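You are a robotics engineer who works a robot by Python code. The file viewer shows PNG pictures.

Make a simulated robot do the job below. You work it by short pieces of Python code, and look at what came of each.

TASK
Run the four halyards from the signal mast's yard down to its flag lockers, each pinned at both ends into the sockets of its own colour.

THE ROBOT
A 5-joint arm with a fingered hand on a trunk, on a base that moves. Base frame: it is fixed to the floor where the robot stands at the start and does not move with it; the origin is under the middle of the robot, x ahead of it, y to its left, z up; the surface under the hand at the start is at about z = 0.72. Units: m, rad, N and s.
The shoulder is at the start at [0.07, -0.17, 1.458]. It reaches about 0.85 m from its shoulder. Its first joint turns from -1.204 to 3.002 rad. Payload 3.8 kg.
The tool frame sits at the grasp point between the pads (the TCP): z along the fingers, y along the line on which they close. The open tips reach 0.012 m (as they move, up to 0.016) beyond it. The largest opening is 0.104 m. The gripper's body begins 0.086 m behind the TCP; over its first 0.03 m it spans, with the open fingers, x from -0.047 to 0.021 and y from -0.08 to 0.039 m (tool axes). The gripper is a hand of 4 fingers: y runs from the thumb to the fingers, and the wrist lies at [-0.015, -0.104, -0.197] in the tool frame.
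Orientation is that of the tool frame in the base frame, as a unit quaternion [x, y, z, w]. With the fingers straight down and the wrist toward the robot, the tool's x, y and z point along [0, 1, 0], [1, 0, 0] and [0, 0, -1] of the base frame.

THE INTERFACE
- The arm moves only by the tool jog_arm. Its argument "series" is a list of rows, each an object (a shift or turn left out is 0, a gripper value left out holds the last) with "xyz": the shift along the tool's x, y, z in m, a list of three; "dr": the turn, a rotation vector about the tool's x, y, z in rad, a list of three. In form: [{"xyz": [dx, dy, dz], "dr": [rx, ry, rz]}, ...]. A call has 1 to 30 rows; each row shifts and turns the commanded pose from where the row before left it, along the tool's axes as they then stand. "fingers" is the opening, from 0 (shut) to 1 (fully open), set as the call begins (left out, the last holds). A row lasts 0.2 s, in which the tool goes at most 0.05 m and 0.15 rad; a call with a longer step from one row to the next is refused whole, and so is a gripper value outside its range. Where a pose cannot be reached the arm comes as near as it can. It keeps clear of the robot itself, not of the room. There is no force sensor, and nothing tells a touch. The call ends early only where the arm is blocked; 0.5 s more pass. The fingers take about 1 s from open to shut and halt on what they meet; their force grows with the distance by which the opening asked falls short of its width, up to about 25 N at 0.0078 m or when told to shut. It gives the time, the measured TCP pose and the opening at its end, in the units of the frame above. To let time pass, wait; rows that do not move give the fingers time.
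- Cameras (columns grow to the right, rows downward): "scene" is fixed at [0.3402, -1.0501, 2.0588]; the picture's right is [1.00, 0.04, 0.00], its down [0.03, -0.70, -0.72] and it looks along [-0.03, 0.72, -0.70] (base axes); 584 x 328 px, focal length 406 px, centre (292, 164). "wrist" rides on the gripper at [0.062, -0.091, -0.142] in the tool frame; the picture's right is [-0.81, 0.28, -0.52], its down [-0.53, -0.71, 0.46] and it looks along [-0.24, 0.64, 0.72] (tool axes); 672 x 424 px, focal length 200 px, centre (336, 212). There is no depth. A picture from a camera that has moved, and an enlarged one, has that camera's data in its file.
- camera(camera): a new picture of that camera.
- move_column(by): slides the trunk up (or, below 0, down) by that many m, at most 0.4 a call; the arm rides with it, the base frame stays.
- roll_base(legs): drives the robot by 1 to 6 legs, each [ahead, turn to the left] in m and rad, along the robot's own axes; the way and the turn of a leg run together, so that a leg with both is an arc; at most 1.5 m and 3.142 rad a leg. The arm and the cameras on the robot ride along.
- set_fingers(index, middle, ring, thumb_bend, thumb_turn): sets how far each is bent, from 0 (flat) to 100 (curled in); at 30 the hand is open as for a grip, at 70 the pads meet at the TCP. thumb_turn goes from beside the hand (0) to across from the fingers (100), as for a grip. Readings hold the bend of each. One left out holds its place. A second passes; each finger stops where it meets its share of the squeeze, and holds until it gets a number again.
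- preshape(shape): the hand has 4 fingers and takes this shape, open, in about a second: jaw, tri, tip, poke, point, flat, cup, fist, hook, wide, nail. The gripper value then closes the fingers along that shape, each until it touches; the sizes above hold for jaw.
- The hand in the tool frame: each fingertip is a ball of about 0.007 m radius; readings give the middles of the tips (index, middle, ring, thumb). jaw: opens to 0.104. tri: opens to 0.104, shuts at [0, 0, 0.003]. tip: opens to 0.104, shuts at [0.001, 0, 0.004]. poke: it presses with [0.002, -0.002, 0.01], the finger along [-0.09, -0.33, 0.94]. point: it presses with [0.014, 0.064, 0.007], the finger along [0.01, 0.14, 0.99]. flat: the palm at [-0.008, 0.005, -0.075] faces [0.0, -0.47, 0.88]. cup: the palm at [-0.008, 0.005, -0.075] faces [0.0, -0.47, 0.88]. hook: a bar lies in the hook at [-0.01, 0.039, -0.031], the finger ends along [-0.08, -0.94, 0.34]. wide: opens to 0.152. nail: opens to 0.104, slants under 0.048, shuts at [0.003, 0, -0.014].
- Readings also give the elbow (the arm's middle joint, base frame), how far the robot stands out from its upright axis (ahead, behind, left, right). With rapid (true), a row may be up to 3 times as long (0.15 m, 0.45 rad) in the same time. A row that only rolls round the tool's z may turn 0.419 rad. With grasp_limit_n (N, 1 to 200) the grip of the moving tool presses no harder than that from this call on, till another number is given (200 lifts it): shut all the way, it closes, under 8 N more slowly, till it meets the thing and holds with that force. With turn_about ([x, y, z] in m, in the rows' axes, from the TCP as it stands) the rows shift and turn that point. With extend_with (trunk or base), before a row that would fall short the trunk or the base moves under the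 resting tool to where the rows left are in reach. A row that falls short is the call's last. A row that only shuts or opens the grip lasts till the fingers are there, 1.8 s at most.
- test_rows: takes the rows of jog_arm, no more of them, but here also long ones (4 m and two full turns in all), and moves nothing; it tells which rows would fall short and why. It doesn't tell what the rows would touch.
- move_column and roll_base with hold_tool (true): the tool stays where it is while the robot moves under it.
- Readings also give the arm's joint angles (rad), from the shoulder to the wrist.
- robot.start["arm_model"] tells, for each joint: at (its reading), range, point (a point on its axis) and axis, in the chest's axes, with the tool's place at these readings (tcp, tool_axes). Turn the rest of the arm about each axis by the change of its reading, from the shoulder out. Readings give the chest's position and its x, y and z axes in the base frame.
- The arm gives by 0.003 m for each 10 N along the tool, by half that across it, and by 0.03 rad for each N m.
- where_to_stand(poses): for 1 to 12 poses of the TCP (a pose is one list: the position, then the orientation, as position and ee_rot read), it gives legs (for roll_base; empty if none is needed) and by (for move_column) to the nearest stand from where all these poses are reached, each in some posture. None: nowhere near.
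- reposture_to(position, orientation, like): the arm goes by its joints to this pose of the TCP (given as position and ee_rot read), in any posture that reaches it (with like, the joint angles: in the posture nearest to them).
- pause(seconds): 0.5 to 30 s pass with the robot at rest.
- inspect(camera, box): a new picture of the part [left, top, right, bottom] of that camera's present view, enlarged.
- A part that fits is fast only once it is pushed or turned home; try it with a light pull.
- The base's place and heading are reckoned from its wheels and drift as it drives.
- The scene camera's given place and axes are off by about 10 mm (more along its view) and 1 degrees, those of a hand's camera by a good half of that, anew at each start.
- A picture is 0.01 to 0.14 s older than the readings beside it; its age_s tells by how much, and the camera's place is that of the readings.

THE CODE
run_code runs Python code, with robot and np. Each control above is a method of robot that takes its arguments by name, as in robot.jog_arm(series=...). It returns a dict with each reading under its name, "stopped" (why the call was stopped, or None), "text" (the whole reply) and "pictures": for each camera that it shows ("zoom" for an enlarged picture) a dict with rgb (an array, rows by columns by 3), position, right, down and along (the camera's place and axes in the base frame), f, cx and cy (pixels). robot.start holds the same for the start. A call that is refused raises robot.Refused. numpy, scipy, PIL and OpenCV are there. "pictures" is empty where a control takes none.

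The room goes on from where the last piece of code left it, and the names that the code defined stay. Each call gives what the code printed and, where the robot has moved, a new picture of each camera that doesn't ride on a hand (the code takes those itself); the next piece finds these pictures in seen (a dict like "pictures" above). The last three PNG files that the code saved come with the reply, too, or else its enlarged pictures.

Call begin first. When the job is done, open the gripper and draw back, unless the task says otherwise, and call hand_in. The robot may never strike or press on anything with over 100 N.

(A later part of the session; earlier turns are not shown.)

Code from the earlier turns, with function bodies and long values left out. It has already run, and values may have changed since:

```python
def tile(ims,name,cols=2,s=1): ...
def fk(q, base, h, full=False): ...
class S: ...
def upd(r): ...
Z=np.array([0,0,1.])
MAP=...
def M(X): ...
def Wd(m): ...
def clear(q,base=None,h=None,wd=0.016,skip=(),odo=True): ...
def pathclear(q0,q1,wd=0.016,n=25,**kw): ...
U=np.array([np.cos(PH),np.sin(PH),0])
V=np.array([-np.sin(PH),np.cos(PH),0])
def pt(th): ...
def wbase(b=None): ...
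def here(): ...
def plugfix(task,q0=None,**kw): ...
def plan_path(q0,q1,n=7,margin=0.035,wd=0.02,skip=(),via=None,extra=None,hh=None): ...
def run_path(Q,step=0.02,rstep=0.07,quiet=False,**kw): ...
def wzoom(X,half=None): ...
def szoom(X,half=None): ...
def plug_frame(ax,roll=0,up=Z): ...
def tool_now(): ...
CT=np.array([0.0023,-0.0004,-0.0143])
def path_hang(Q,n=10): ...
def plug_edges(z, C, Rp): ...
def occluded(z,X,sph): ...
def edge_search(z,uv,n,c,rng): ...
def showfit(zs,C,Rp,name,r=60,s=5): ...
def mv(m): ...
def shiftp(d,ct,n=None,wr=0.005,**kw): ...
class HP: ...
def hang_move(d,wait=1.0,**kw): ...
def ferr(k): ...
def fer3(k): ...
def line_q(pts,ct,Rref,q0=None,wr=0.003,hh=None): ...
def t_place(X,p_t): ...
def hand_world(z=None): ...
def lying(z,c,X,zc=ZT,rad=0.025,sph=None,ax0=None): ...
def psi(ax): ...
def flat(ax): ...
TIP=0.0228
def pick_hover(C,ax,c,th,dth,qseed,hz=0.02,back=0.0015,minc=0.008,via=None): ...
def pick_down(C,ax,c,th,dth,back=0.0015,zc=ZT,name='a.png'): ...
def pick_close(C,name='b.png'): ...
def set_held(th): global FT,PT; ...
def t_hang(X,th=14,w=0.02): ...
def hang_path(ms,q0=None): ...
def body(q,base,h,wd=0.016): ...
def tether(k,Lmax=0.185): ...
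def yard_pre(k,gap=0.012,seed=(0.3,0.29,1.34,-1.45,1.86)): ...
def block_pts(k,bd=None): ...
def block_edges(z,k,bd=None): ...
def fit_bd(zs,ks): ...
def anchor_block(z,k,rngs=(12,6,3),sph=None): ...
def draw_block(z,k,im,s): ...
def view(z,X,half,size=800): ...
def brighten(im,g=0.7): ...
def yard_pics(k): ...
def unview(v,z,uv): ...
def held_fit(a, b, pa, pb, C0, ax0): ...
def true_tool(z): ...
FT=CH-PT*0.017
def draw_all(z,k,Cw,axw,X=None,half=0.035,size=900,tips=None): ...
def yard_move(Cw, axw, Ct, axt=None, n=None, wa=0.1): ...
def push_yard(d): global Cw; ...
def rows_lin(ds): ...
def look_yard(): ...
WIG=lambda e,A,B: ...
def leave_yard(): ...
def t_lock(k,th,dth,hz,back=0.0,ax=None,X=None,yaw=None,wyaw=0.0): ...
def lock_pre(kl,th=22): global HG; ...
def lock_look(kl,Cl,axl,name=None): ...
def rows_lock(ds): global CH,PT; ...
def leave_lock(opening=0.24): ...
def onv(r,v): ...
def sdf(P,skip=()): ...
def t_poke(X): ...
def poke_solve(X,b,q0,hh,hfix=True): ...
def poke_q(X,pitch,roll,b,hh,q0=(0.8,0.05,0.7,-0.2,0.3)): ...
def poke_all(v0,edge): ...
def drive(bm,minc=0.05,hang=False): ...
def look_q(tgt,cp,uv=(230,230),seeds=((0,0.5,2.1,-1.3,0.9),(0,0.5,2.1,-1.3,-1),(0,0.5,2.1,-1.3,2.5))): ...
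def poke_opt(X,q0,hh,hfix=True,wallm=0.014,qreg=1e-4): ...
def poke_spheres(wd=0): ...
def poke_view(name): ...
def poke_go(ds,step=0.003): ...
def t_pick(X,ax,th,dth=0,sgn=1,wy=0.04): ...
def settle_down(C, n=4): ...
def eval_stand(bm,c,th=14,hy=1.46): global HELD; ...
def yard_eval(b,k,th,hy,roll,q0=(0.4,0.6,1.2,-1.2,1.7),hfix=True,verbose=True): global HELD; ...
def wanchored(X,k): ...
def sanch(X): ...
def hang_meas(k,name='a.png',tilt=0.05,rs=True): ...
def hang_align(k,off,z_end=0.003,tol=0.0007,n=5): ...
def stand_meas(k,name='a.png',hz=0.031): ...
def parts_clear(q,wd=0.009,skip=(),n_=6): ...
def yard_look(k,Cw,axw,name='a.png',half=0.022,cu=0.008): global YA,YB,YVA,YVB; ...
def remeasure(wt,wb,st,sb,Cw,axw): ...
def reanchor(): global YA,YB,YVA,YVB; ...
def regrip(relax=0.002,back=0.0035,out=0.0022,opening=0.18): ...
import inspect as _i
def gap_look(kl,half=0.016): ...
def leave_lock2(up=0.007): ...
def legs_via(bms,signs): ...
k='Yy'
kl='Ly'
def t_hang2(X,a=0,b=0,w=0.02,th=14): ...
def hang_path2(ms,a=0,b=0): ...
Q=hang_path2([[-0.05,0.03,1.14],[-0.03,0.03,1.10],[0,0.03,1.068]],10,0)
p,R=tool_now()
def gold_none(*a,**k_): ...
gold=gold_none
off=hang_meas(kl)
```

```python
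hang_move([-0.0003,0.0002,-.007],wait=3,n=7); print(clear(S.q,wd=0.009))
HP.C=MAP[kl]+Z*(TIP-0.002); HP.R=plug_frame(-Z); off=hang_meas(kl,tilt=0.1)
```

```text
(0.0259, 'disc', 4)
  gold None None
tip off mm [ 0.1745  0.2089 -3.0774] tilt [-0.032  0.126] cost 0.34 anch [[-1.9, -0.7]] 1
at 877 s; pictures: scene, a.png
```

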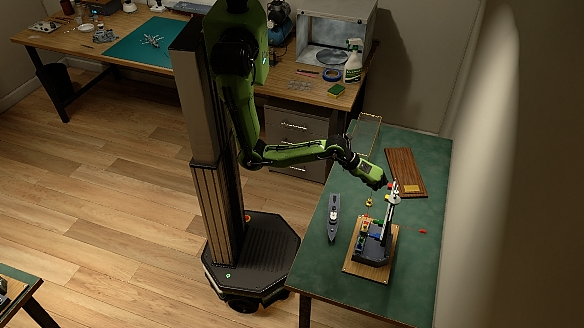

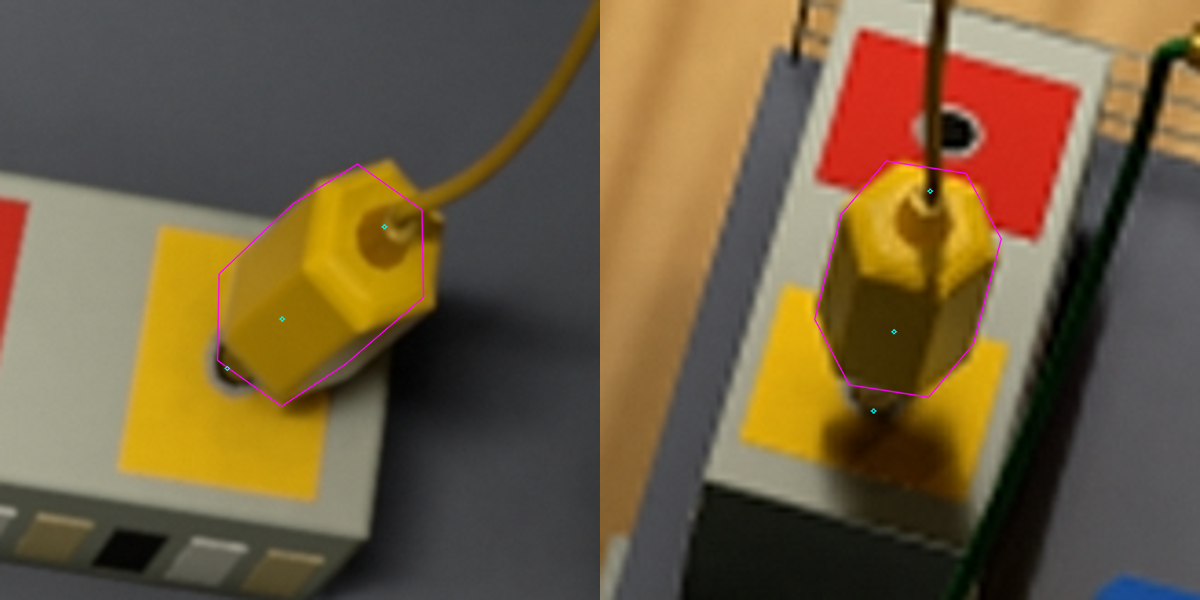

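```python
def stand_fit(kl,Foff,name='a.png'):
    F=MAP[kl]+mv(np.array(Foff)/1000); tip=MAP[kl]-Z*0.002; ax=(tip-F)/np.linalg.norm(tip-F); HP.C=tip-ax*TIP; HP.R=plug_frame(ax)
    off=hang_meas(kl,name,tilt=0.08); HP.F=HP.C-HP.R[:,0]*0.0122; Fo=(M(HP.F)-M(MAP[kl]))*1000; print('ferrule',Fo); return Fo
hang_move([0,-0.002,-.008],wait=3,n=6); print(clear(S.q,wd=0.009))
Fo=stand_fit(kl,[1,-6,32])
```

```text
(0.0204, 'disc', 4)
  gold None None
tip off mm [-0.2538 -0.2609 -1.7578] tilt [-0.056  0.151] cost 0.126 anch [[-2.9, -4.7]] 1
ferrule [ 1.7192 -5.5333 32.7865]
at 882 s; pictures: scene, a.png
```

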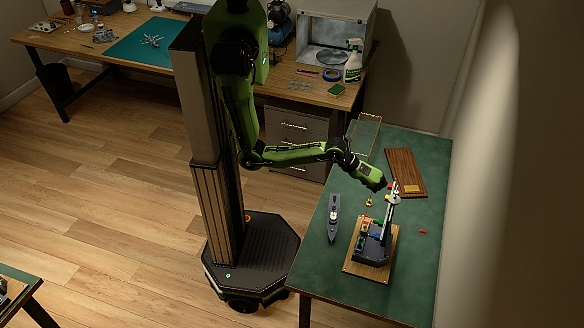

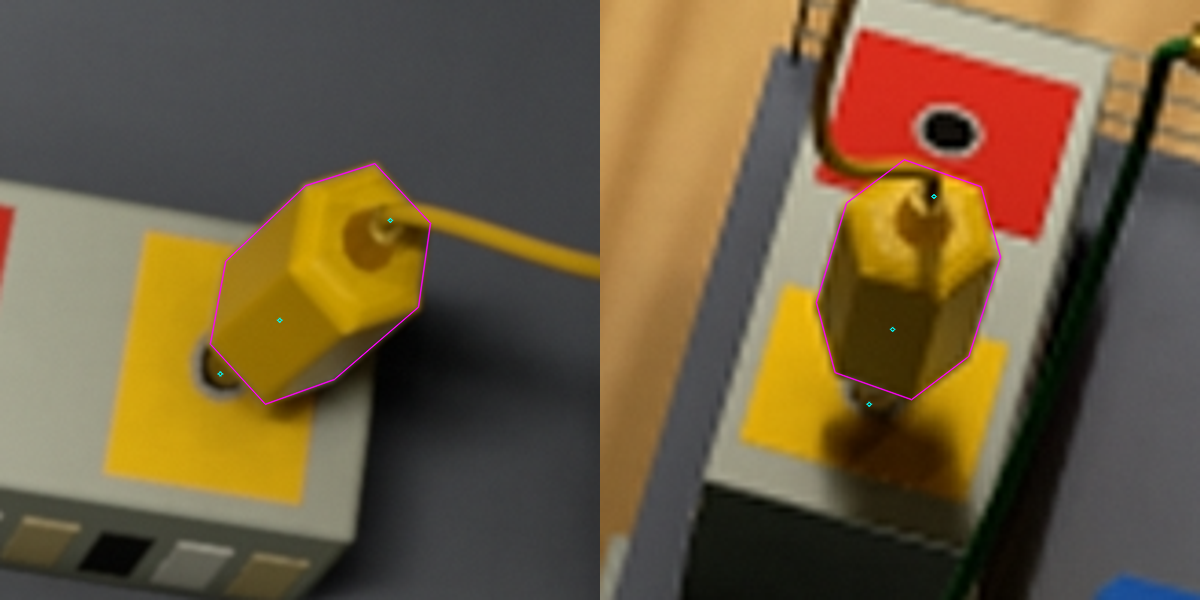

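```python
CH=CT+np.array([0,-.001,.003]); PT=pt(14)
qp=yard_pre(k,.018,(0.3,0.05,1.45,-1.54,1.89))
Q,c=plan_path(S.q,qp,extra=tether(kl),margin=0.028,wd=0.009); print(c)
for q in Q:
    p,R=fk(q,wbase(),S.h); F=p+R@FT; print(q,M(F),round(np.linalg.norm(F-MAP[kl]-Z*0.035),3),round(psi(R@PT)),parts_clear(q,n_=2))
```

```text
[ 0.3024  0.042   1.4279 -1.5399  1.8879] 9.007775848222393e-09 (0.0185, 'Yy', 28) (-2, 79) | seated [ 0.4035  0.0482  1.2753 -1.4892  1.8813] 8.754148515819129e-08 (-0.0105, 'Yy', 28) (0.0035, 'yard', 28) (0.0035, 'yard', 28)
(0.0185, 'Yy', 28)
[ 0.051  0.105  1.826 -1.031  0.475] [-0.0023  0.0279  1.0296] 0.202 79 [('disc', 4, 0.02), ('mtop2', 4, 0.026)]
[ 0.0586  0.0813  1.7777 -1.1223  0.6145] [-0.0189  0.0365  1.0023] 0.176 72 [('disc', 4, 0.025), ('ant0.04', 4, 0.026)]
[ 0.0828  0.0764  1.7293 -1.1967  0.7875] [-0.0247  0.0391  0.9875] 0.162 63 [('ant0.04', 4, 0.028), ('disc', 5, 0.029)]
[ 0.1145  0.0707  1.6822 -1.2599  0.9683] [-0.025   0.0432  0.9793] 0.154 53 [('Yy', 4, 0.028), ('yard', 4, 0.028)]
[ 0.1513  0.0645  1.6338 -1.3171  1.1494] [-0.0219  0.0478  0.9746] 0.15 43 [('yard', 4, 0.028), ('Yy', 3, 0.029)]
[ 0.1882  0.0586  1.5836 -1.3741  1.3281] [-0.019   0.0516  0.9702] 0.145 32 [('Yy', 3, 0.031), ('yard', 4, 0.031)]
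[ 0.2252  0.0527  1.532  -1.4311  1.5051] [-0.0164  0.0548  0.9663] 0.142 22 [('Yy', 2, 0.033), ('yard', 4, 0.036)]
[ 0.2629  0.0472  1.4798 -1.4868  1.6921] [-0.0133  0.0572  0.9634] 0.139 11 [('Yy', 2, 0.035), ('yard', 5, 0.042)]
[ 0.3024  0.042   1.4279 -1.5399  1.8879] [-0.0089  0.0589  0.9624] 0.138 0 [('Yy', 0, 0.034), ('Yr', 10, 0.045)]
at 882 s; pictures: none, as the robot has not moved
```

```python
run_path(Q[:4],step=0.004,rstep=0.04); upd(robot.pause(seconds=2))
ims=[brighten(szoom(MAP[kl]+Z*0.02,18)['rgb'],0.7)]
run_path(Q[3:],step=0.004,rstep=0.05); upd(robot.pause(seconds=2))
ims+=[brighten(szoom(MAP[kl]+Z*0.02,18)['rgb'],0.7),brighten(wzoom(MAP[kl]+Z*0.02)['rgb'],0.7)]
tile(ims,'b.png',cols=3)
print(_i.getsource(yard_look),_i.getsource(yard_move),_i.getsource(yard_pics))
```

```text
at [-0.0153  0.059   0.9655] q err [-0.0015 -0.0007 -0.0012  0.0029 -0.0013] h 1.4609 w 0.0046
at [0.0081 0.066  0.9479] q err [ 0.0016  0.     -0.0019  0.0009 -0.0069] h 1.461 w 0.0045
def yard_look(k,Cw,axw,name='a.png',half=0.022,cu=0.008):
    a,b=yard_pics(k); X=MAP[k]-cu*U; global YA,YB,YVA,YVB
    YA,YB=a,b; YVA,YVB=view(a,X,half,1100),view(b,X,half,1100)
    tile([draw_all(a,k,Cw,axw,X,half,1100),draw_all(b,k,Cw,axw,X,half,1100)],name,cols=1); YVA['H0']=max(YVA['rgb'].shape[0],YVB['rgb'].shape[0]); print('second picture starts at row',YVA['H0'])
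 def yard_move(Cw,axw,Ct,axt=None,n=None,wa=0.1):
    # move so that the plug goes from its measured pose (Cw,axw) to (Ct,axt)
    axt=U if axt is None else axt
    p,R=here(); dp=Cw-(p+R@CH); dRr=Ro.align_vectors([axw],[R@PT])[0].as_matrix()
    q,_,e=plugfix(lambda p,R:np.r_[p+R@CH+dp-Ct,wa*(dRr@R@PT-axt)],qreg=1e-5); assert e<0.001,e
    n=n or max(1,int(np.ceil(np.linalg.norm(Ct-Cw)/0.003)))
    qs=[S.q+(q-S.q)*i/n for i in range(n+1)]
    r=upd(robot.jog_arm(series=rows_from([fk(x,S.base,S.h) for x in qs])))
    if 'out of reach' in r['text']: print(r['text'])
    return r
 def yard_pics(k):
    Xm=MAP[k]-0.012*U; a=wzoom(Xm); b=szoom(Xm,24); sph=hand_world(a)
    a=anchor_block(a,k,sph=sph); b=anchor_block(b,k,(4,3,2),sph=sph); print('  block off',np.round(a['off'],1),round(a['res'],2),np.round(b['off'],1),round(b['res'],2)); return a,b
at 895 s; pictures: scene
```

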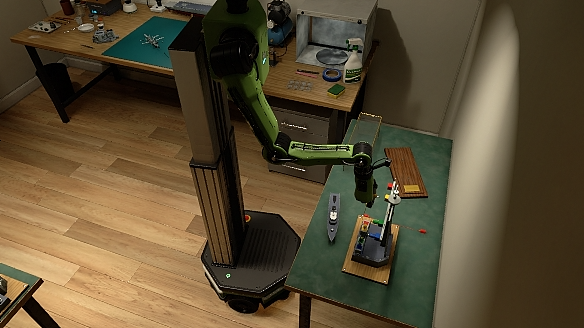

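```python
tile(ims,'c.png',cols=3)
p,R=tool_now(); Cw=p+R@CH; axw=R@PT
yard_look(k,Cw,axw,half=.036,cu=.016)
```

```text
block off [2.8 7.1] 0.43 [-1.8 -1. ] 0.47
second picture starts at row 660
at 895 s; pictures: a.png
```

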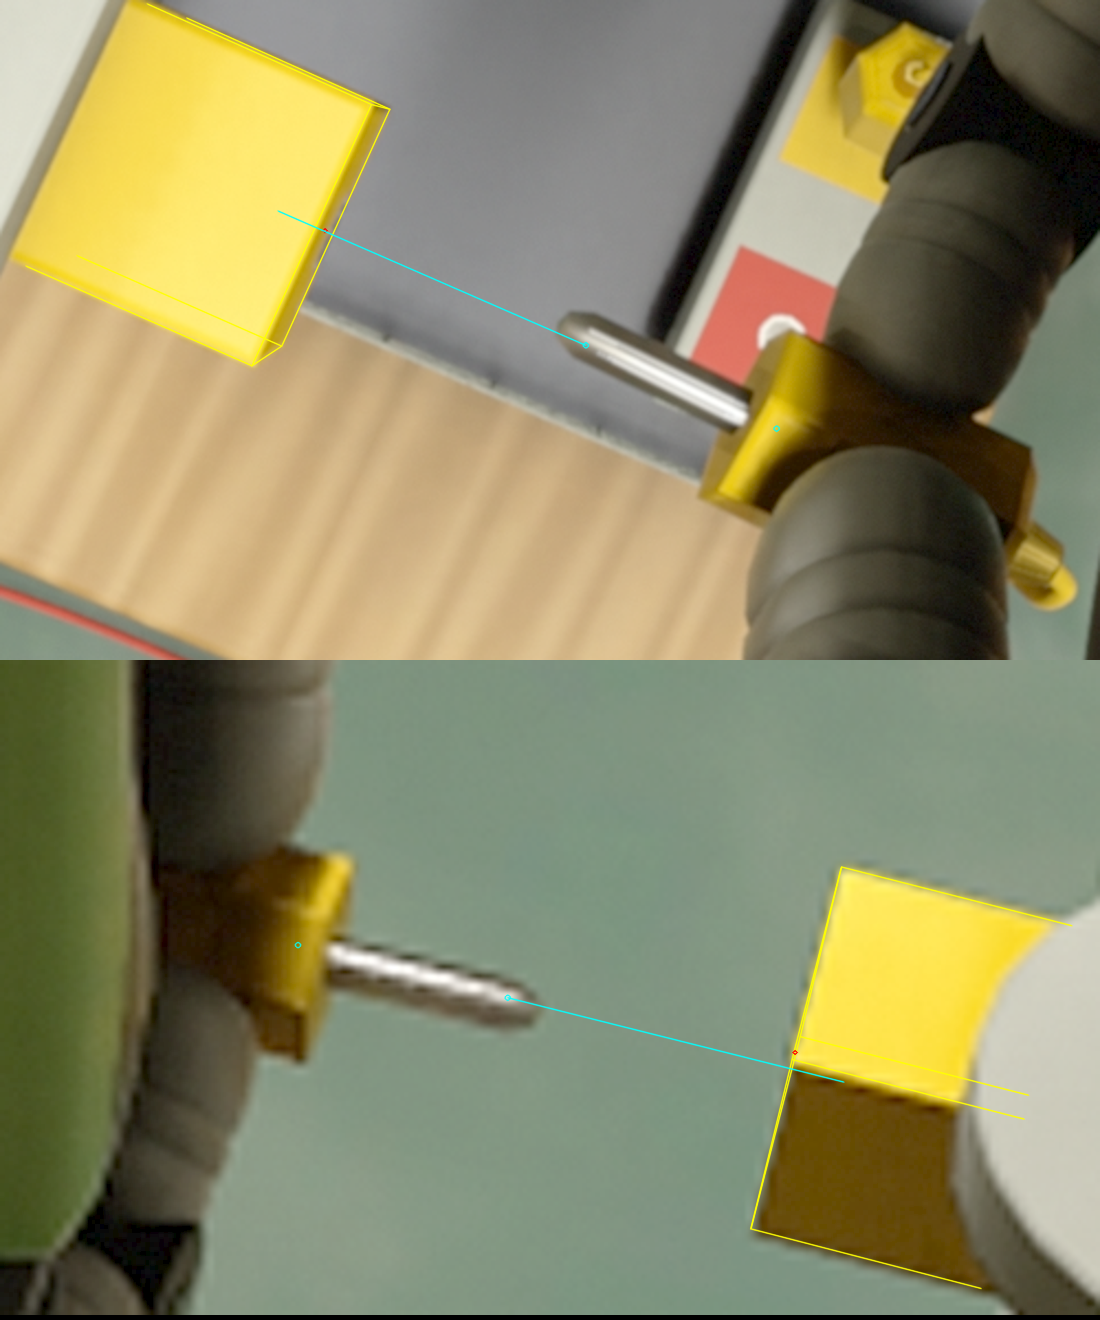

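```python
Cw,axw=remeasure((560,324),(745,414),(541,1013),(326,956),Cw,axw)
p,R=true_tool(YA); CH=R.T@(Cw-p); PT=R.T@axw; print(CH-CT,PT)
Ct=MAP[k]-U*(TIP+0.006); yard_move(Cw,axw,Ct); Cw=Ct.copy(); axw=U.copy(); print(parts_clear(S.q,skip=(k,)))
yard_look(k,Cw,axw)
```

```text
res [-0.3 -0.1  0.5  0.3 -0.4 -0.1  0.9  0.4]
tip-hole [-16.3704  -0.5594  -1.787 ] axis [ 0.9988 -0.0358  0.0323]
[ 0.0017 -0.0016  0.0045] [0.9813 0.0155 0.1918]
[('yard', 5, 0.036), ('disc', 22, 0.038), ('Yr', 10, 0.038), ('mast', 5, 0.039), ('ant0.08', 10, 0.04), ('ant0.04', 1, 0.041)]
  block off [3.9 7.1] 0.2 [-1.8 -1. ] 0.46
second picture starts at row 657
at 897 s; pictures: scene, a.png
```

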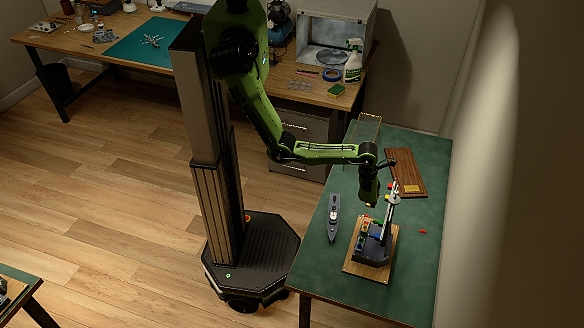

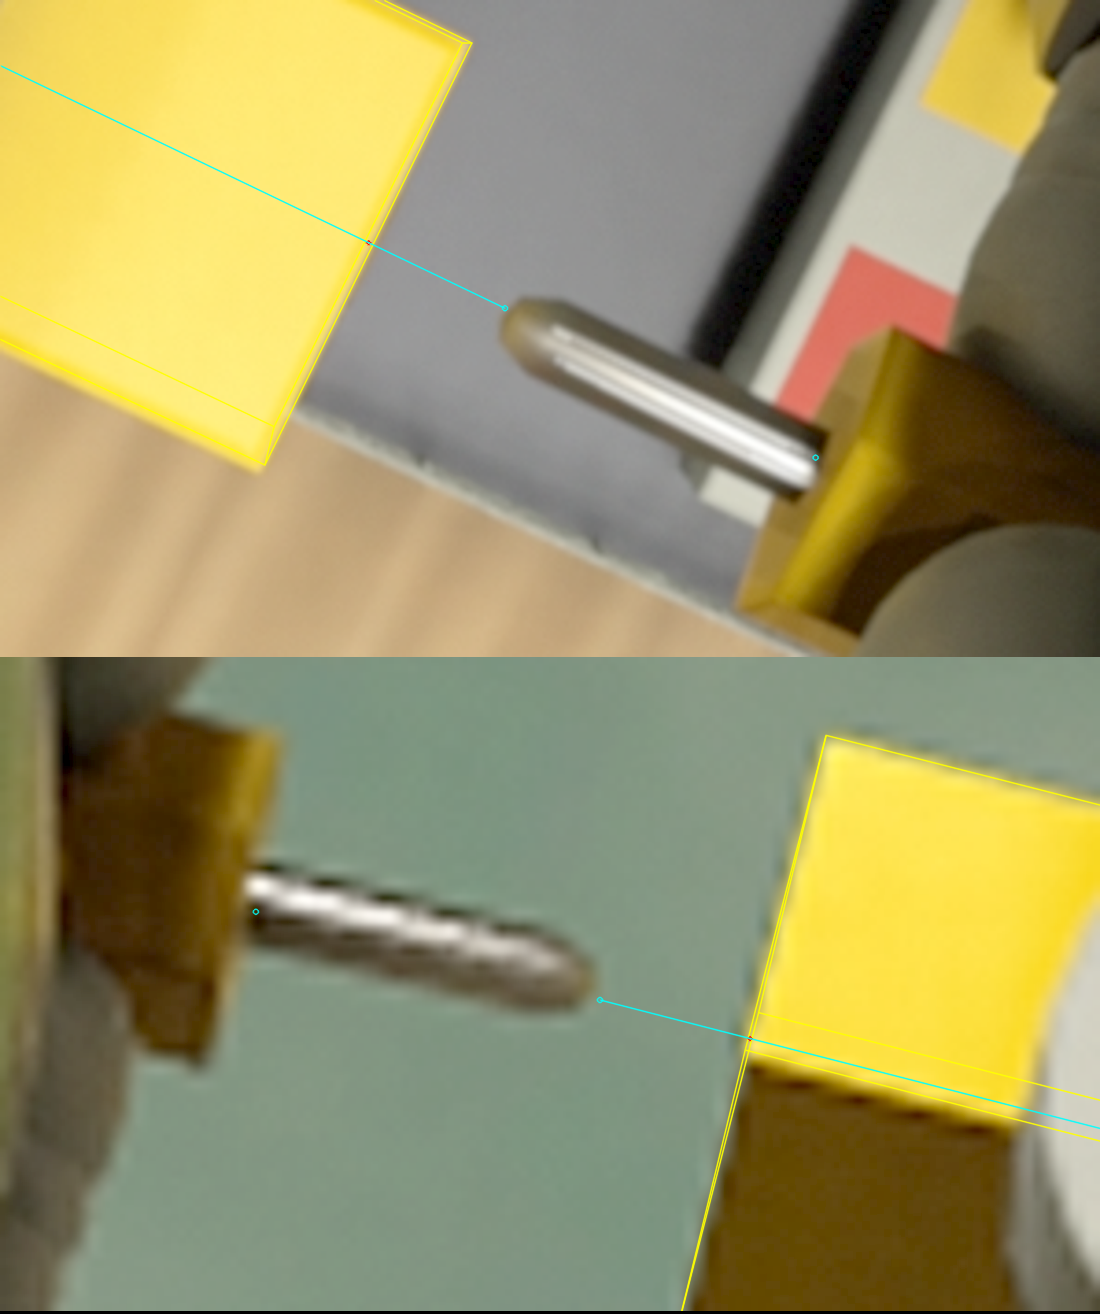

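```python
Cw,axw=remeasure((502,317),(812,467),(597,985),(243,900),Cw,axw)
p,R=true_tool(YA); CH=R.T@(Cw-p); PT=R.T@axw; print(CH-CT,PT)
Ct=MAP[k]-U*(TIP+0.0015); yard_move(Cw,axw,Ct); Cw=Ct.copy(); axw=U.copy()
yard_look(k,Cw,axw)
```

```text
res [0.5 0.3 0.4 0.2 0.4 0.3 1.6 0.5]
tip-hole [-6.1149  0.3528  0.3711] axis [ 0.9996 -0.0036  0.0275]
[ 0.0012 -0.0003  0.0063] [ 0.9852 -0.0014  0.1716]
  block off [2.4 3.5] 0.24 [-1.8 -1. ] 0.44
second picture starts at row 656
at 897 s; pictures: scene, a.png
```

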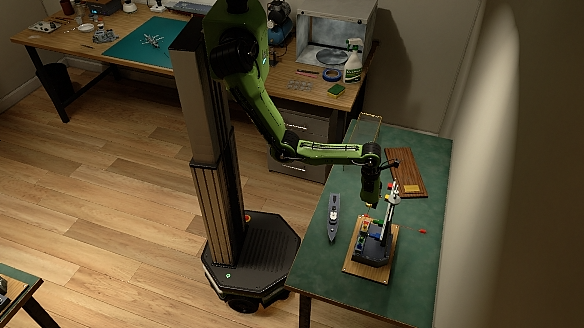

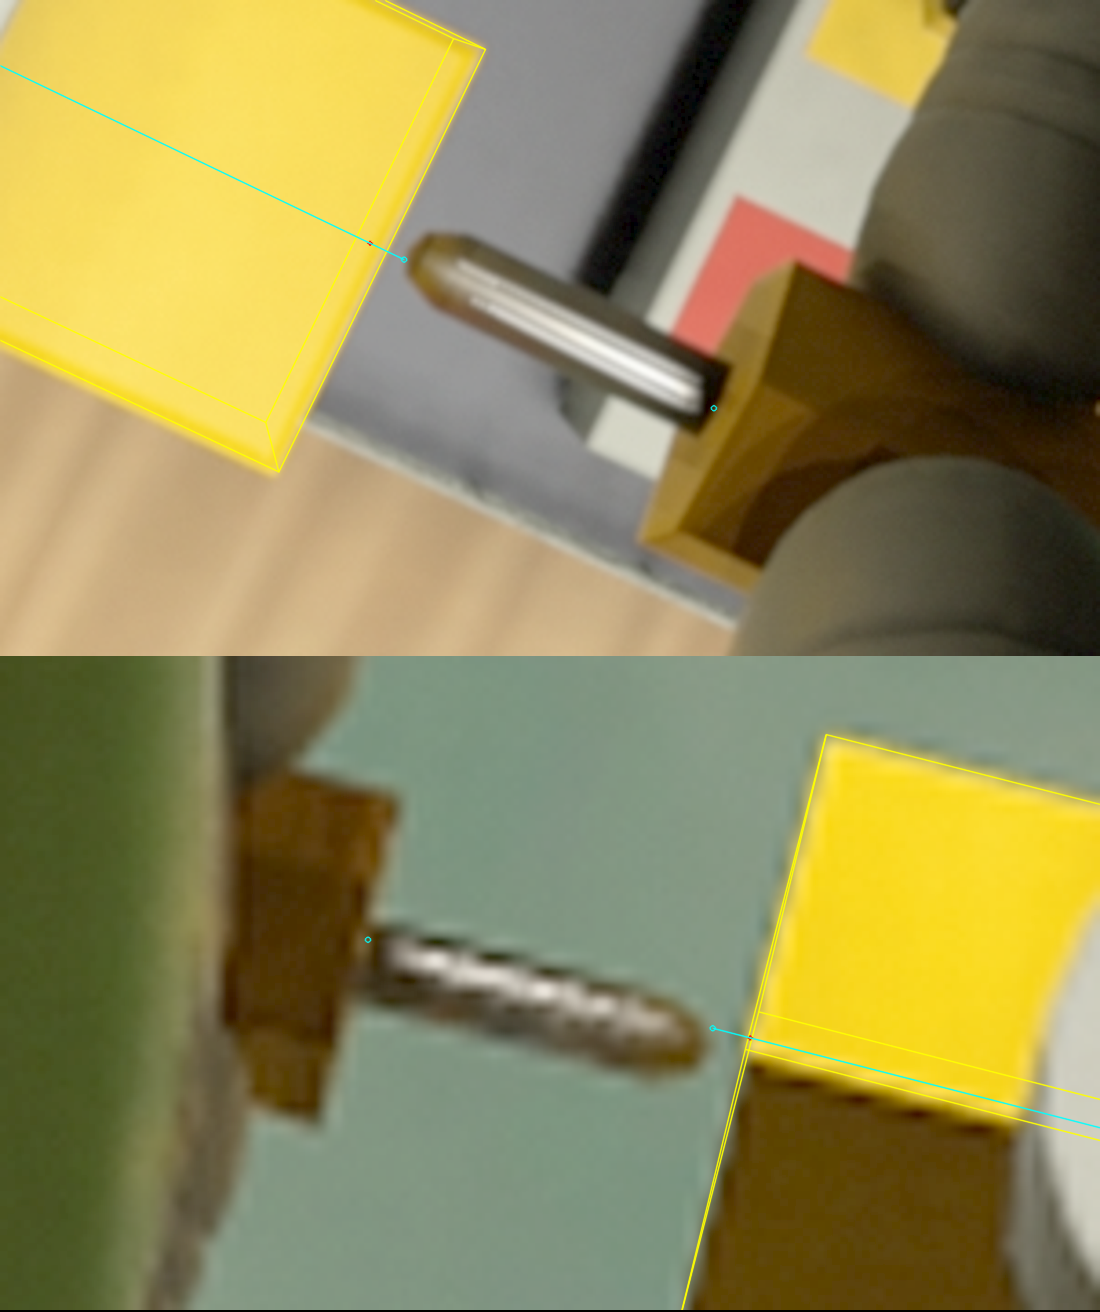

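```python
Cw,axw=remeasure((408,257),(712,398),(710,1050),(362,960),Cw,axw)
Ct=MAP[k]-U*(TIP+0.0005); print('move',(M(Ct)-M(Cw))*1000); yard_move(Cw,axw,Ct); Cw=Ct.copy(); axw=U.copy()
yard_look(k,Cw,axw)
```

```text
res [-0.8 -0.5  0.6  0.4 -0.4 -0.4 -0.1  0.4]
tip-hole [-1.5431 -0.1319 -1.0154] axis [0.9999 0.0104 0.0064]
move [1.0414 0.3695 1.1622]
  block off [-5.3  2.8] 0.36 [-1.7 -1. ] 0.43
second picture starts at row 656
at 898 s; pictures: scene, a.png
```

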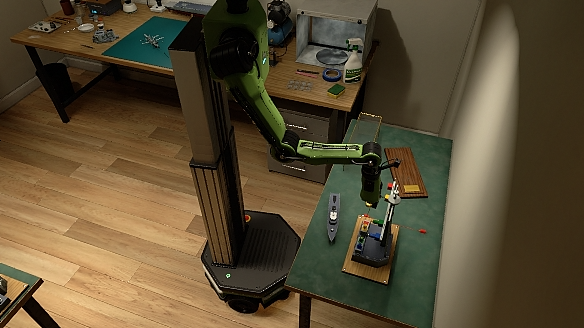

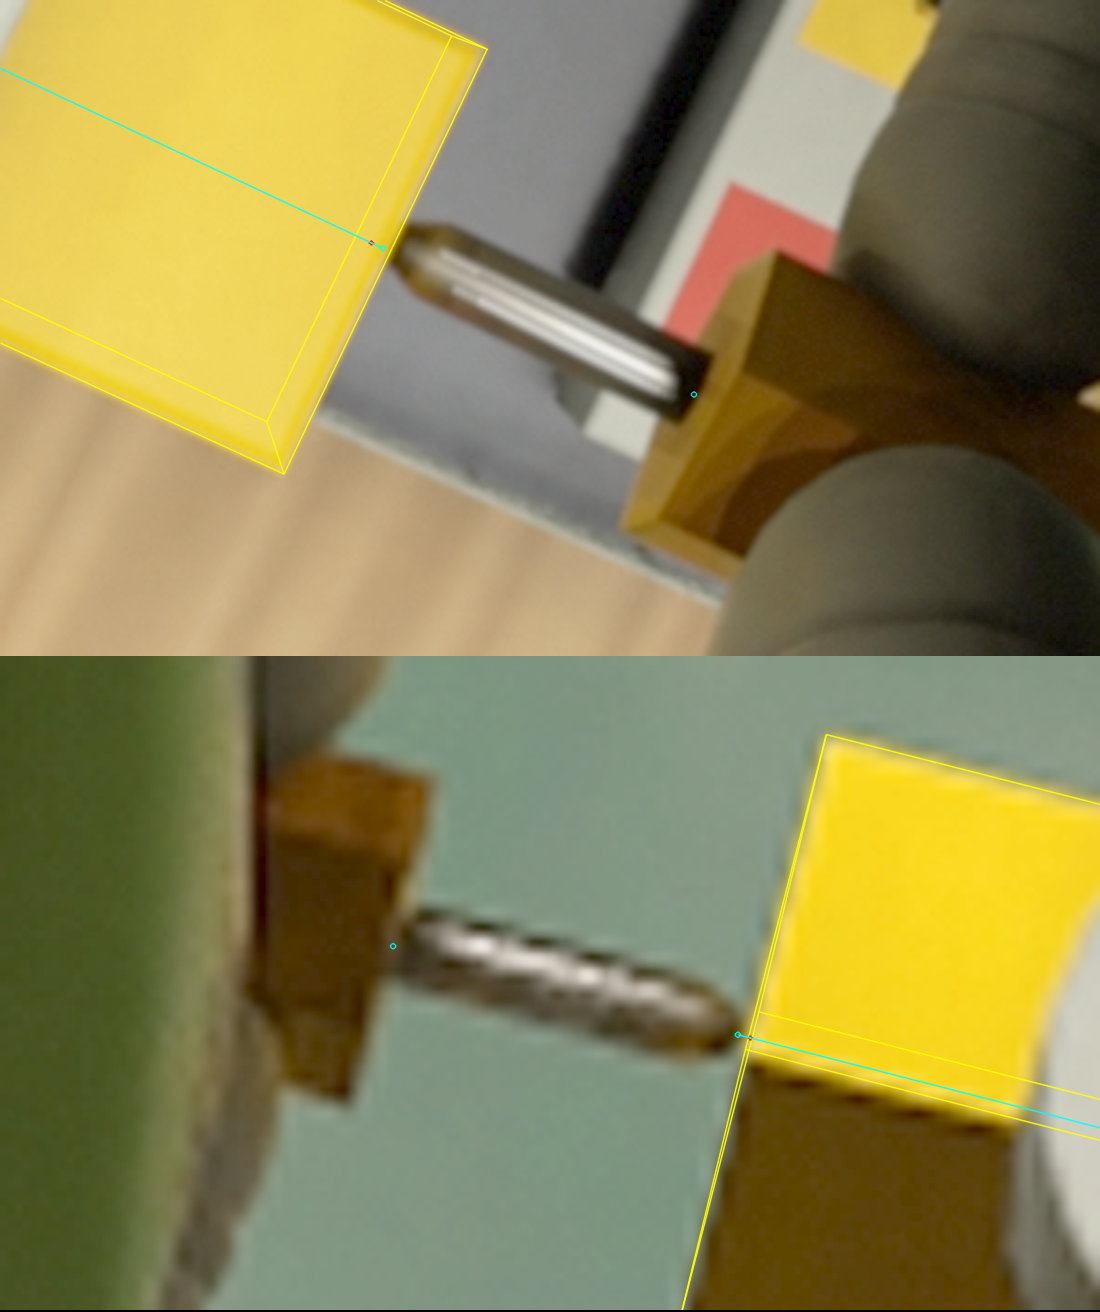

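```python
ims=push_yard(.004); ims+=push_yard(.004); tile(ims,'a.png')
```

```text
block off [-3.3  0.5] 0.42 [-1.7 -0.9] 0.44
cmd depth 3.5 [0.0277 0.0651 0.9531] 0.0048 [ 0.0026  0.0091 -0.0123  0.0024 -0.0118 -0.0167]
  block off [-7.4  1.8] 0.35 [-1.7 -0.9] 0.44
cmd depth 7.5 [0.0302 0.0667 0.9528] 0.0049 [ 0.0026  0.0091 -0.0123  0.0031 -0.0136 -0.016 ]
at 900 s; pictures: scene, a.png
```

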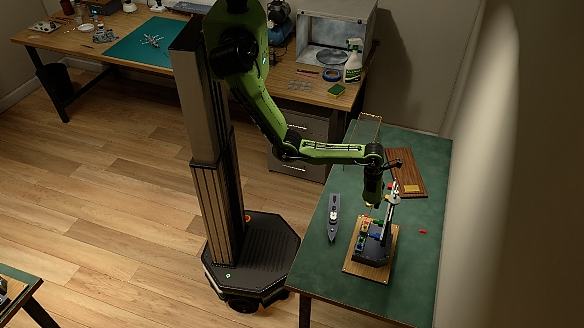

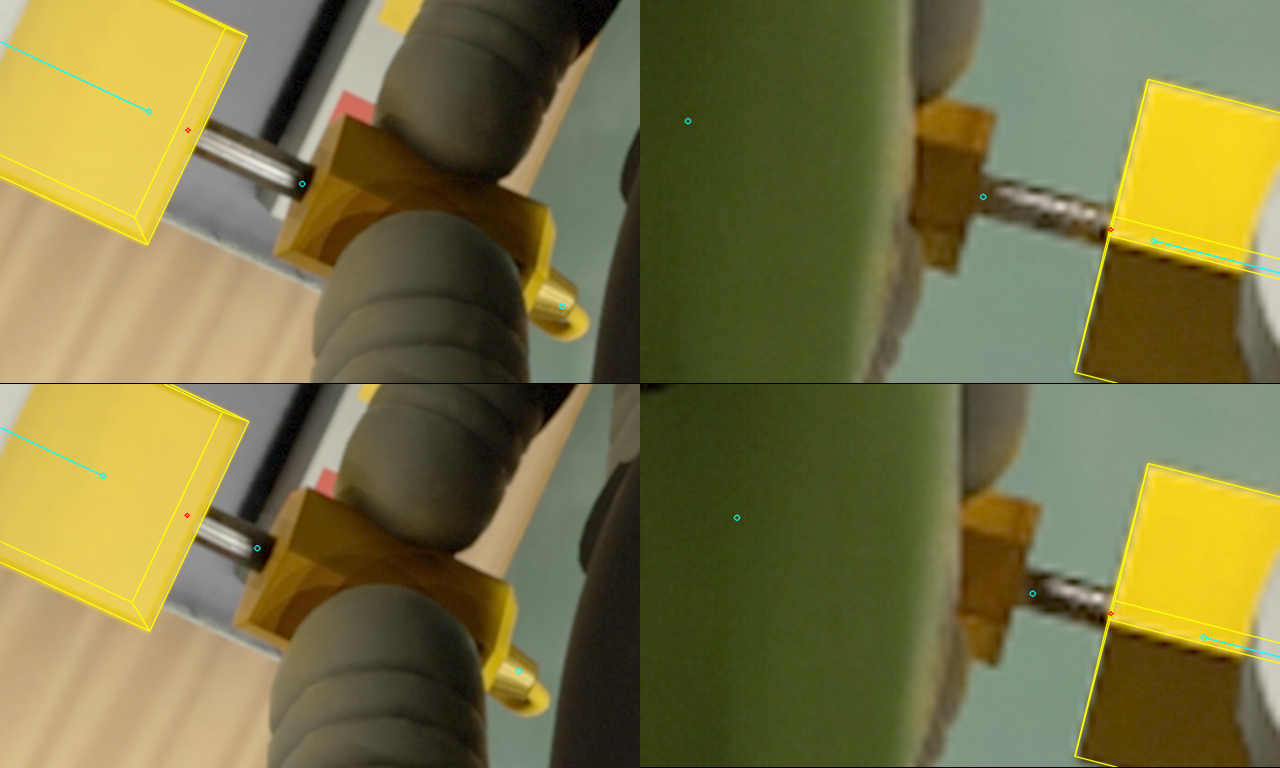

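```python
upd(robot.jog_arm(series=rows_lin([U*.0015]*2+WIG(.001,V,Z)))); ims=look_yard(); tile(ims,'a.png')
print(parts_clear(S.q,wd=0.019))
```

```text
block off [-9.4  0. ] 0.38 [-1.7 -0.9] 0.46
[0.0321 0.0661 0.9521] [ 0.435  0.049  1.253 -1.566  1.845] 0.0036 [ 0.0026  0.0091 -0.0123  0.0033 -0.0123 -0.0145]
[('Yy', 8, 0.009), ('disc', 22, 0.02), ('yard', 6, 0.02), ('ant0.08', 10, 0.023), ('mast', 6, 0.024), ('strL', 8, 0.026)]
at 902 s; pictures: scene, a.png
```

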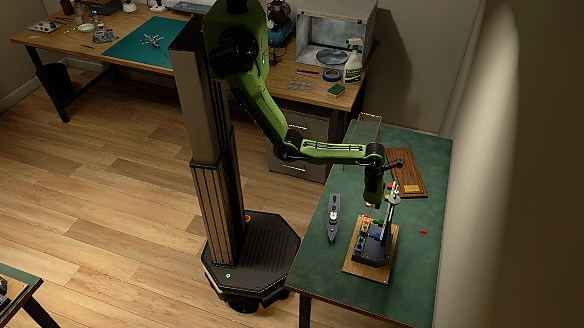

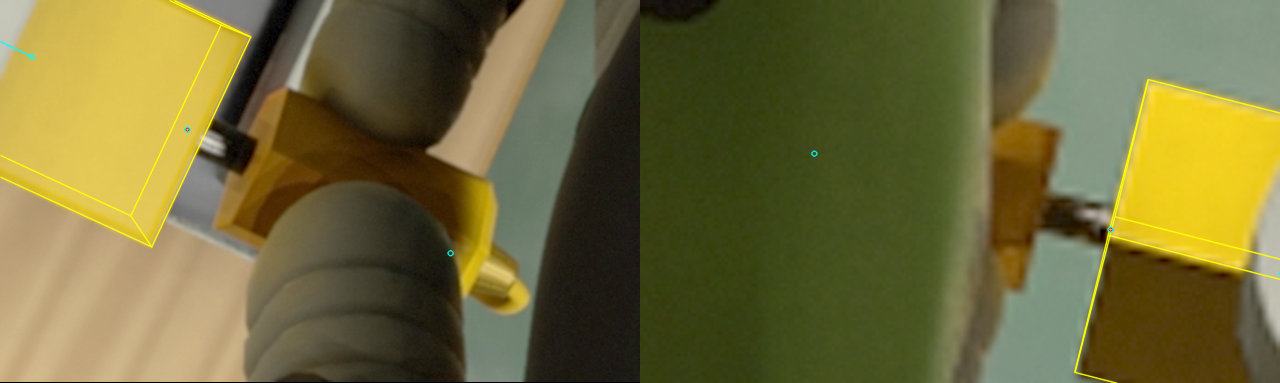

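```python
upd(robot.jog_arm(series=rows_lin([-U*0.002]))); upd(robot.jog_arm(series=[{}]*3,fingers=0.18,grasp_limit_n=200))
ims=look_yard()
p,R=here(); wv=R[:,2]-U*(R[:,2]@U); wv/=np.linalg.norm(wv)
upd(robot.jog_arm(series=rows_lin([(wv*0.0035-U*0.004)/2]*2))); ims+=look_yard(); tile(ims,'a.png')
a,b=yard_pics(k); p,R=true_tool(a); Cs=MAP[k]-U*(TIP-0.0083); print('plug centre in tool - CT',R.T@(Cs-p)-CT, 'tips mid',S.tips[[0,3]].mean(0)-CT)
```

```text
block off [-10.5   6.4] 0.48 [-1.7 -0.9] 0.45
[0.0317 0.0654 0.9522] [ 0.429  0.049  1.26  -1.567  1.845] 0.0194 [ 0.0029  0.0168 -0.0142  0.0019 -0.0162 -0.0153]
  block off [-1.8  4.5] 0.29 [-1.7 -1. ] 0.44
[0.0284 0.0662 0.95  ] [ 0.415  0.045  1.274 -1.566  1.847] 0.0195 [ 0.0029  0.0168 -0.0142  0.0019 -0.0162 -0.0153]
  block off [-1.9  4.5] 0.28 [-1.7 -0.9] 0.44
plug centre in tool - CT [ 0.0058 -0.0005  0.004 ] tips mid [ 0.0001  0.0007 -0.0004]
at 905 s; pictures: scene, a.png
```

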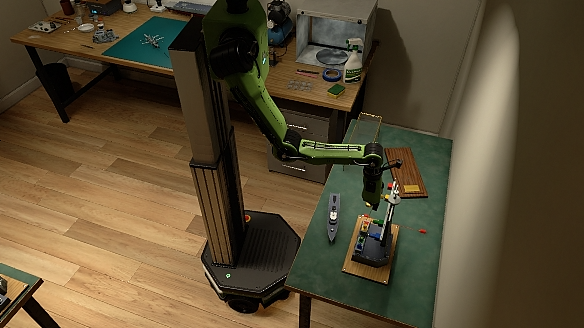

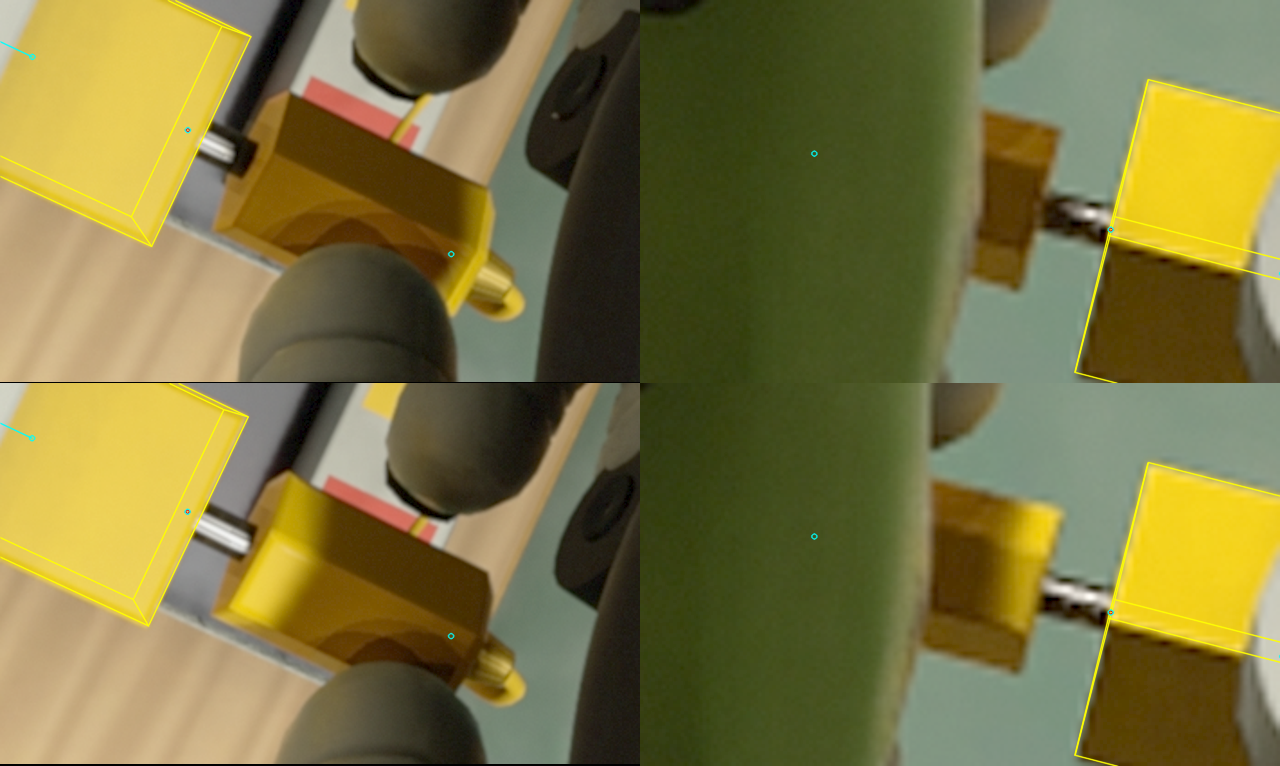

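```python
upd(robot.jog_arm(series=rows_lin([wv*0.0015+U*0.0015])))
upd(robot.jog_arm(series=[{}]*4,fingers=0.0,grasp_limit_n=200)); ims=look_yard()
upd(robot.jog_arm(series=rows_lin([U*.002]*3+WIG(.001,V,Z)))); ims+=look_yard(); tile(ims,'a.png')
```

```text
block off [-10.1   5.5] 0.49 [-1.8 -0.9] 0.45
[0.0284 0.068  0.9491] [ 0.421  0.044  1.258 -1.555  1.847] 0.0079 [ 0.0036  0.0105 -0.0139  0.003  -0.0114 -0.0174]
  block off [-4.2  6.5] 0.42 [-1.8 -0.9] 0.45
[0.0311 0.0671 0.9476] [ 0.433  0.045  1.234 -1.548  1.847] 0.0074 [ 0.0038  0.009  -0.0135  0.0012 -0.0126 -0.0176]
at 910 s; pictures: scene, a.png
```

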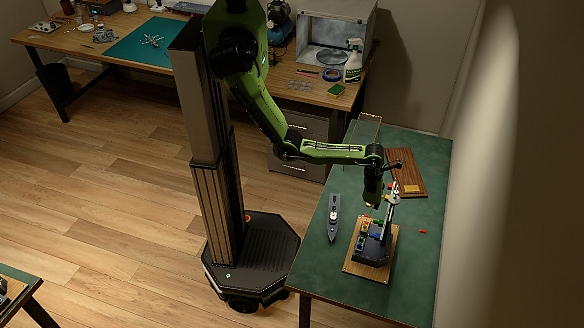

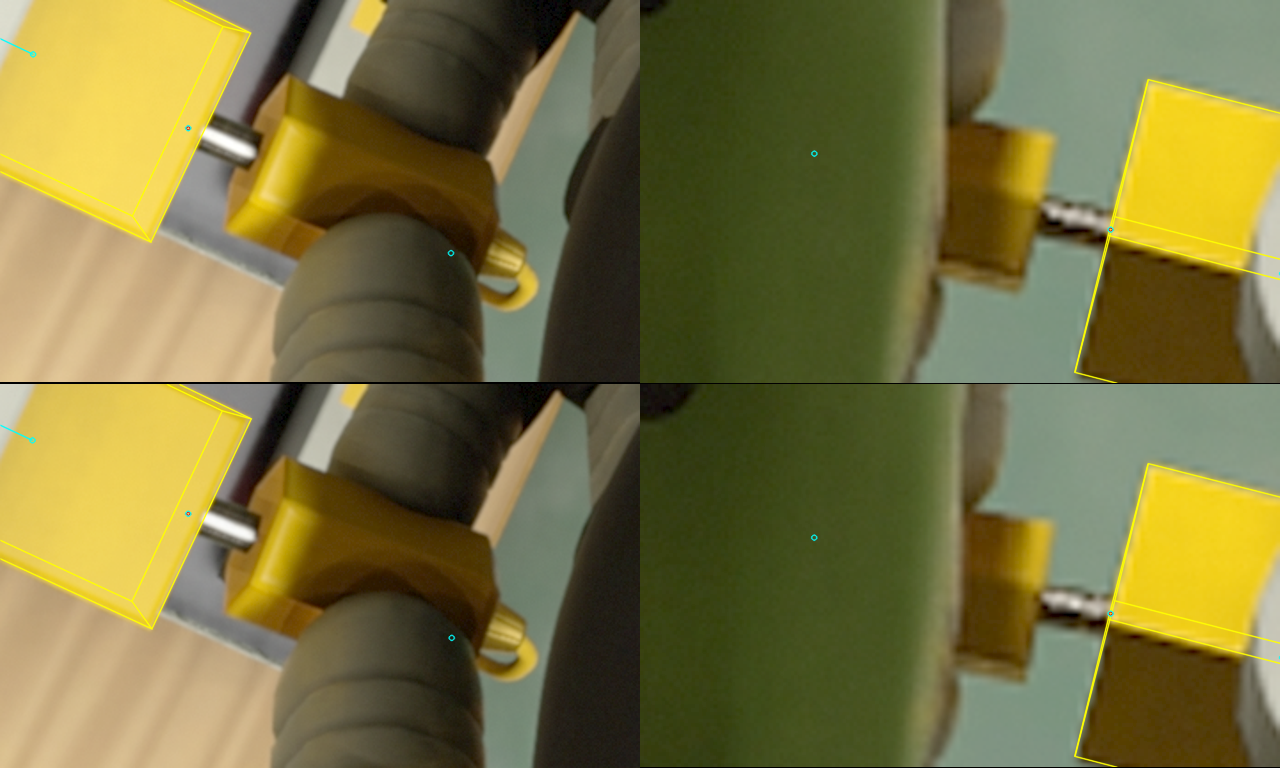

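```python
upd(robot.jog_arm(series=rows_lin([V*0.0022+Z*0.0008,0*U,0*U]))); ims=look_yard(); tile(ims,'a.png')
```

```text
block off [1.1 5.2] 0.32 [-1.8 -0.9] 0.45
[0.0312 0.0676 0.9481] [ 0.435  0.044  1.236 -1.553  1.848] 0.0074 [ 0.0038  0.009  -0.0135  0.0012 -0.0108 -0.0167]
at 911 s; pictures: scene, a.png
```

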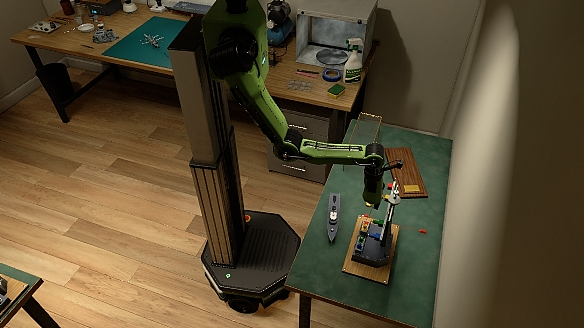

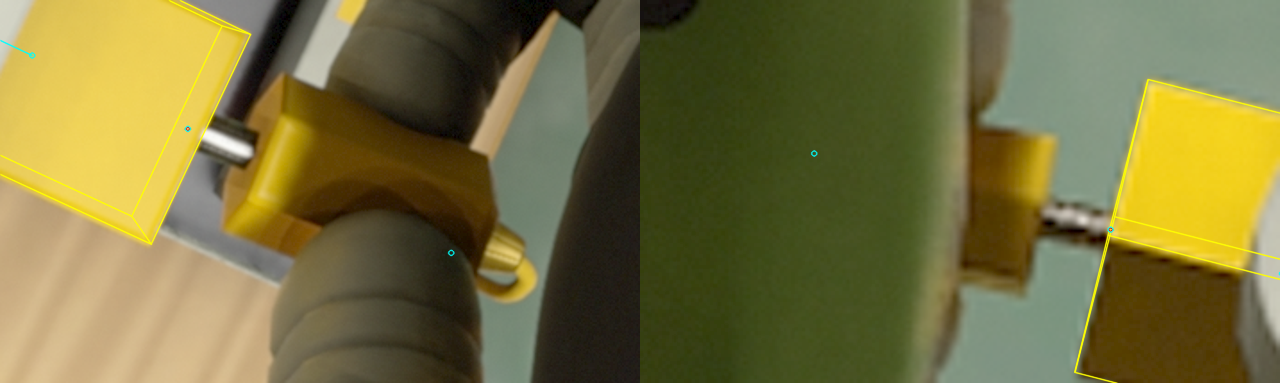

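```python
upd(robot.jog_arm(series=rows_lin([Z*0.0025,0*U,0*U]))); ims=look_yard(); tile(ims,'a.png')
```

```text
block off [-4.8  5.9] 0.3 [-1.7 -0.9] 0.44
[0.031  0.0703 0.9493] [ 0.435  0.044  1.241 -1.559  1.848] 0.0073 [ 0.0038  0.009  -0.0135  0.0028 -0.0114 -0.017 ]
at 912 s; pictures: scene, a.png
```

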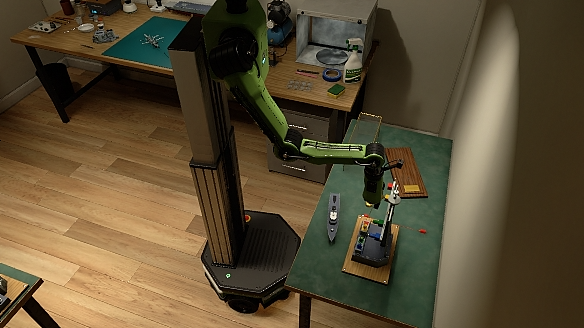

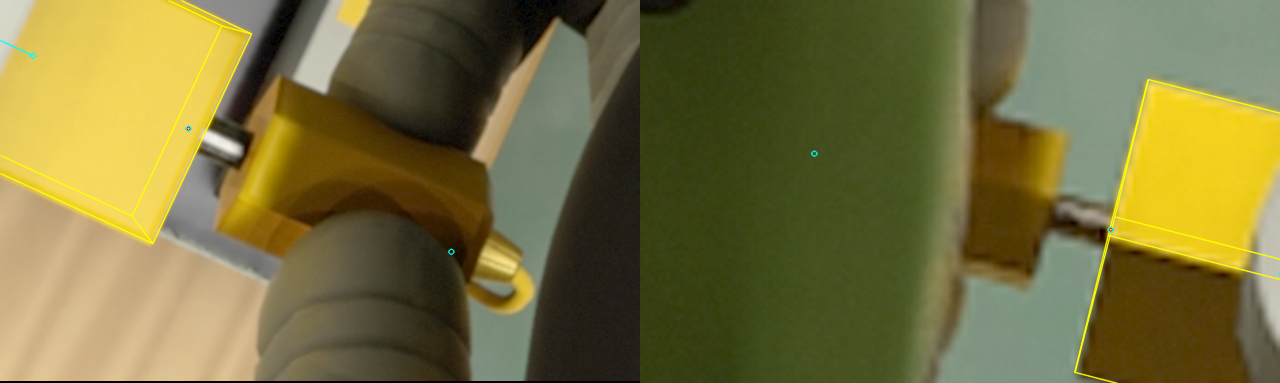

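```python
upd(robot.jog_arm(series=rows_lin([Z*0.0008+V*0.0003+U*0.001,U*0.002]+WIG(.001,V,Z)))); ims=look_yard(); tile(ims,'a.png'); print(parts_clear(S.q,skip=(k,)))
```

```text
block off [-6.   5.1] 0.33 [-1.5 -0.8] 0.43
[0.034  0.0701 0.9509] [ 0.447  0.042  1.223 -1.553  1.852] 0.0067 [ 0.003   0.0097 -0.0138  0.0031 -0.0114 -0.0159]
[('yard', 6, 0.02), ('disc', 22, 0.02), ('ant0.08', 10, 0.022), ('mast', 7, 0.023), ('Yr', 10, 0.023), ('strL', 8, 0.024)]
at 914 s; pictures: scene, a.png
```

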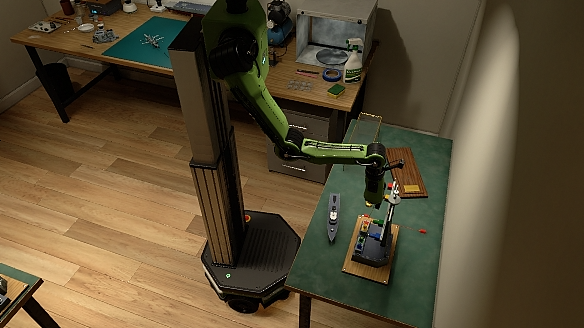

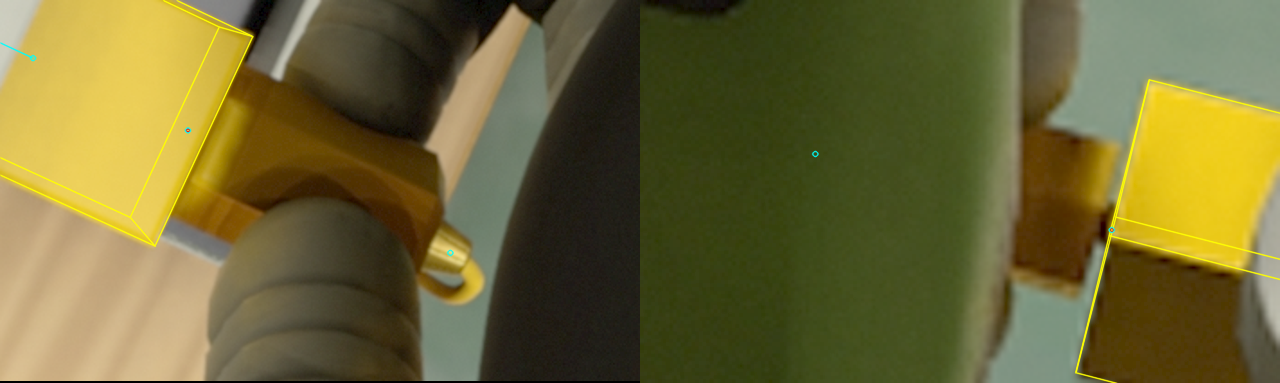

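```python
upd(robot.jog_arm(series=rows_lin([U*0.0025]+WIG(.001,V,Z)))); ims=look_yard()
upd(robot.jog_arm(series=rows_lin([U*0.0012]+WIG(.001,V,Z)))); ims+=look_yard(); tile(ims,'a.png'); print(parts_clear(S.q))
```

```text
block off [-7.3  9.2] 0.32 [-1.5 -0.8] 0.42
[0.0351 0.0693 0.9492] [ 0.452  0.042  1.215 -1.55   1.852] 0.0069 [ 0.0039  0.0098 -0.014   0.0031 -0.0114 -0.0159]
  block off [-7.3  9.4] 0.32 [-1.5 -0.8] 0.44
[0.0355 0.0691 0.9492] [ 0.454  0.042  1.21  -1.55   1.852] 0.0067 [ 0.0039  0.0098 -0.014   0.0031 -0.0114 -0.0159]
[('Yy', 0, 0.007), ('yard', 6, 0.019), ('disc', 22, 0.02), ('ant0.08', 10, 0.022), ('mast', 7, 0.023), ('Yr', 10, 0.023)]
at 918 s; pictures: scene, a.png
```

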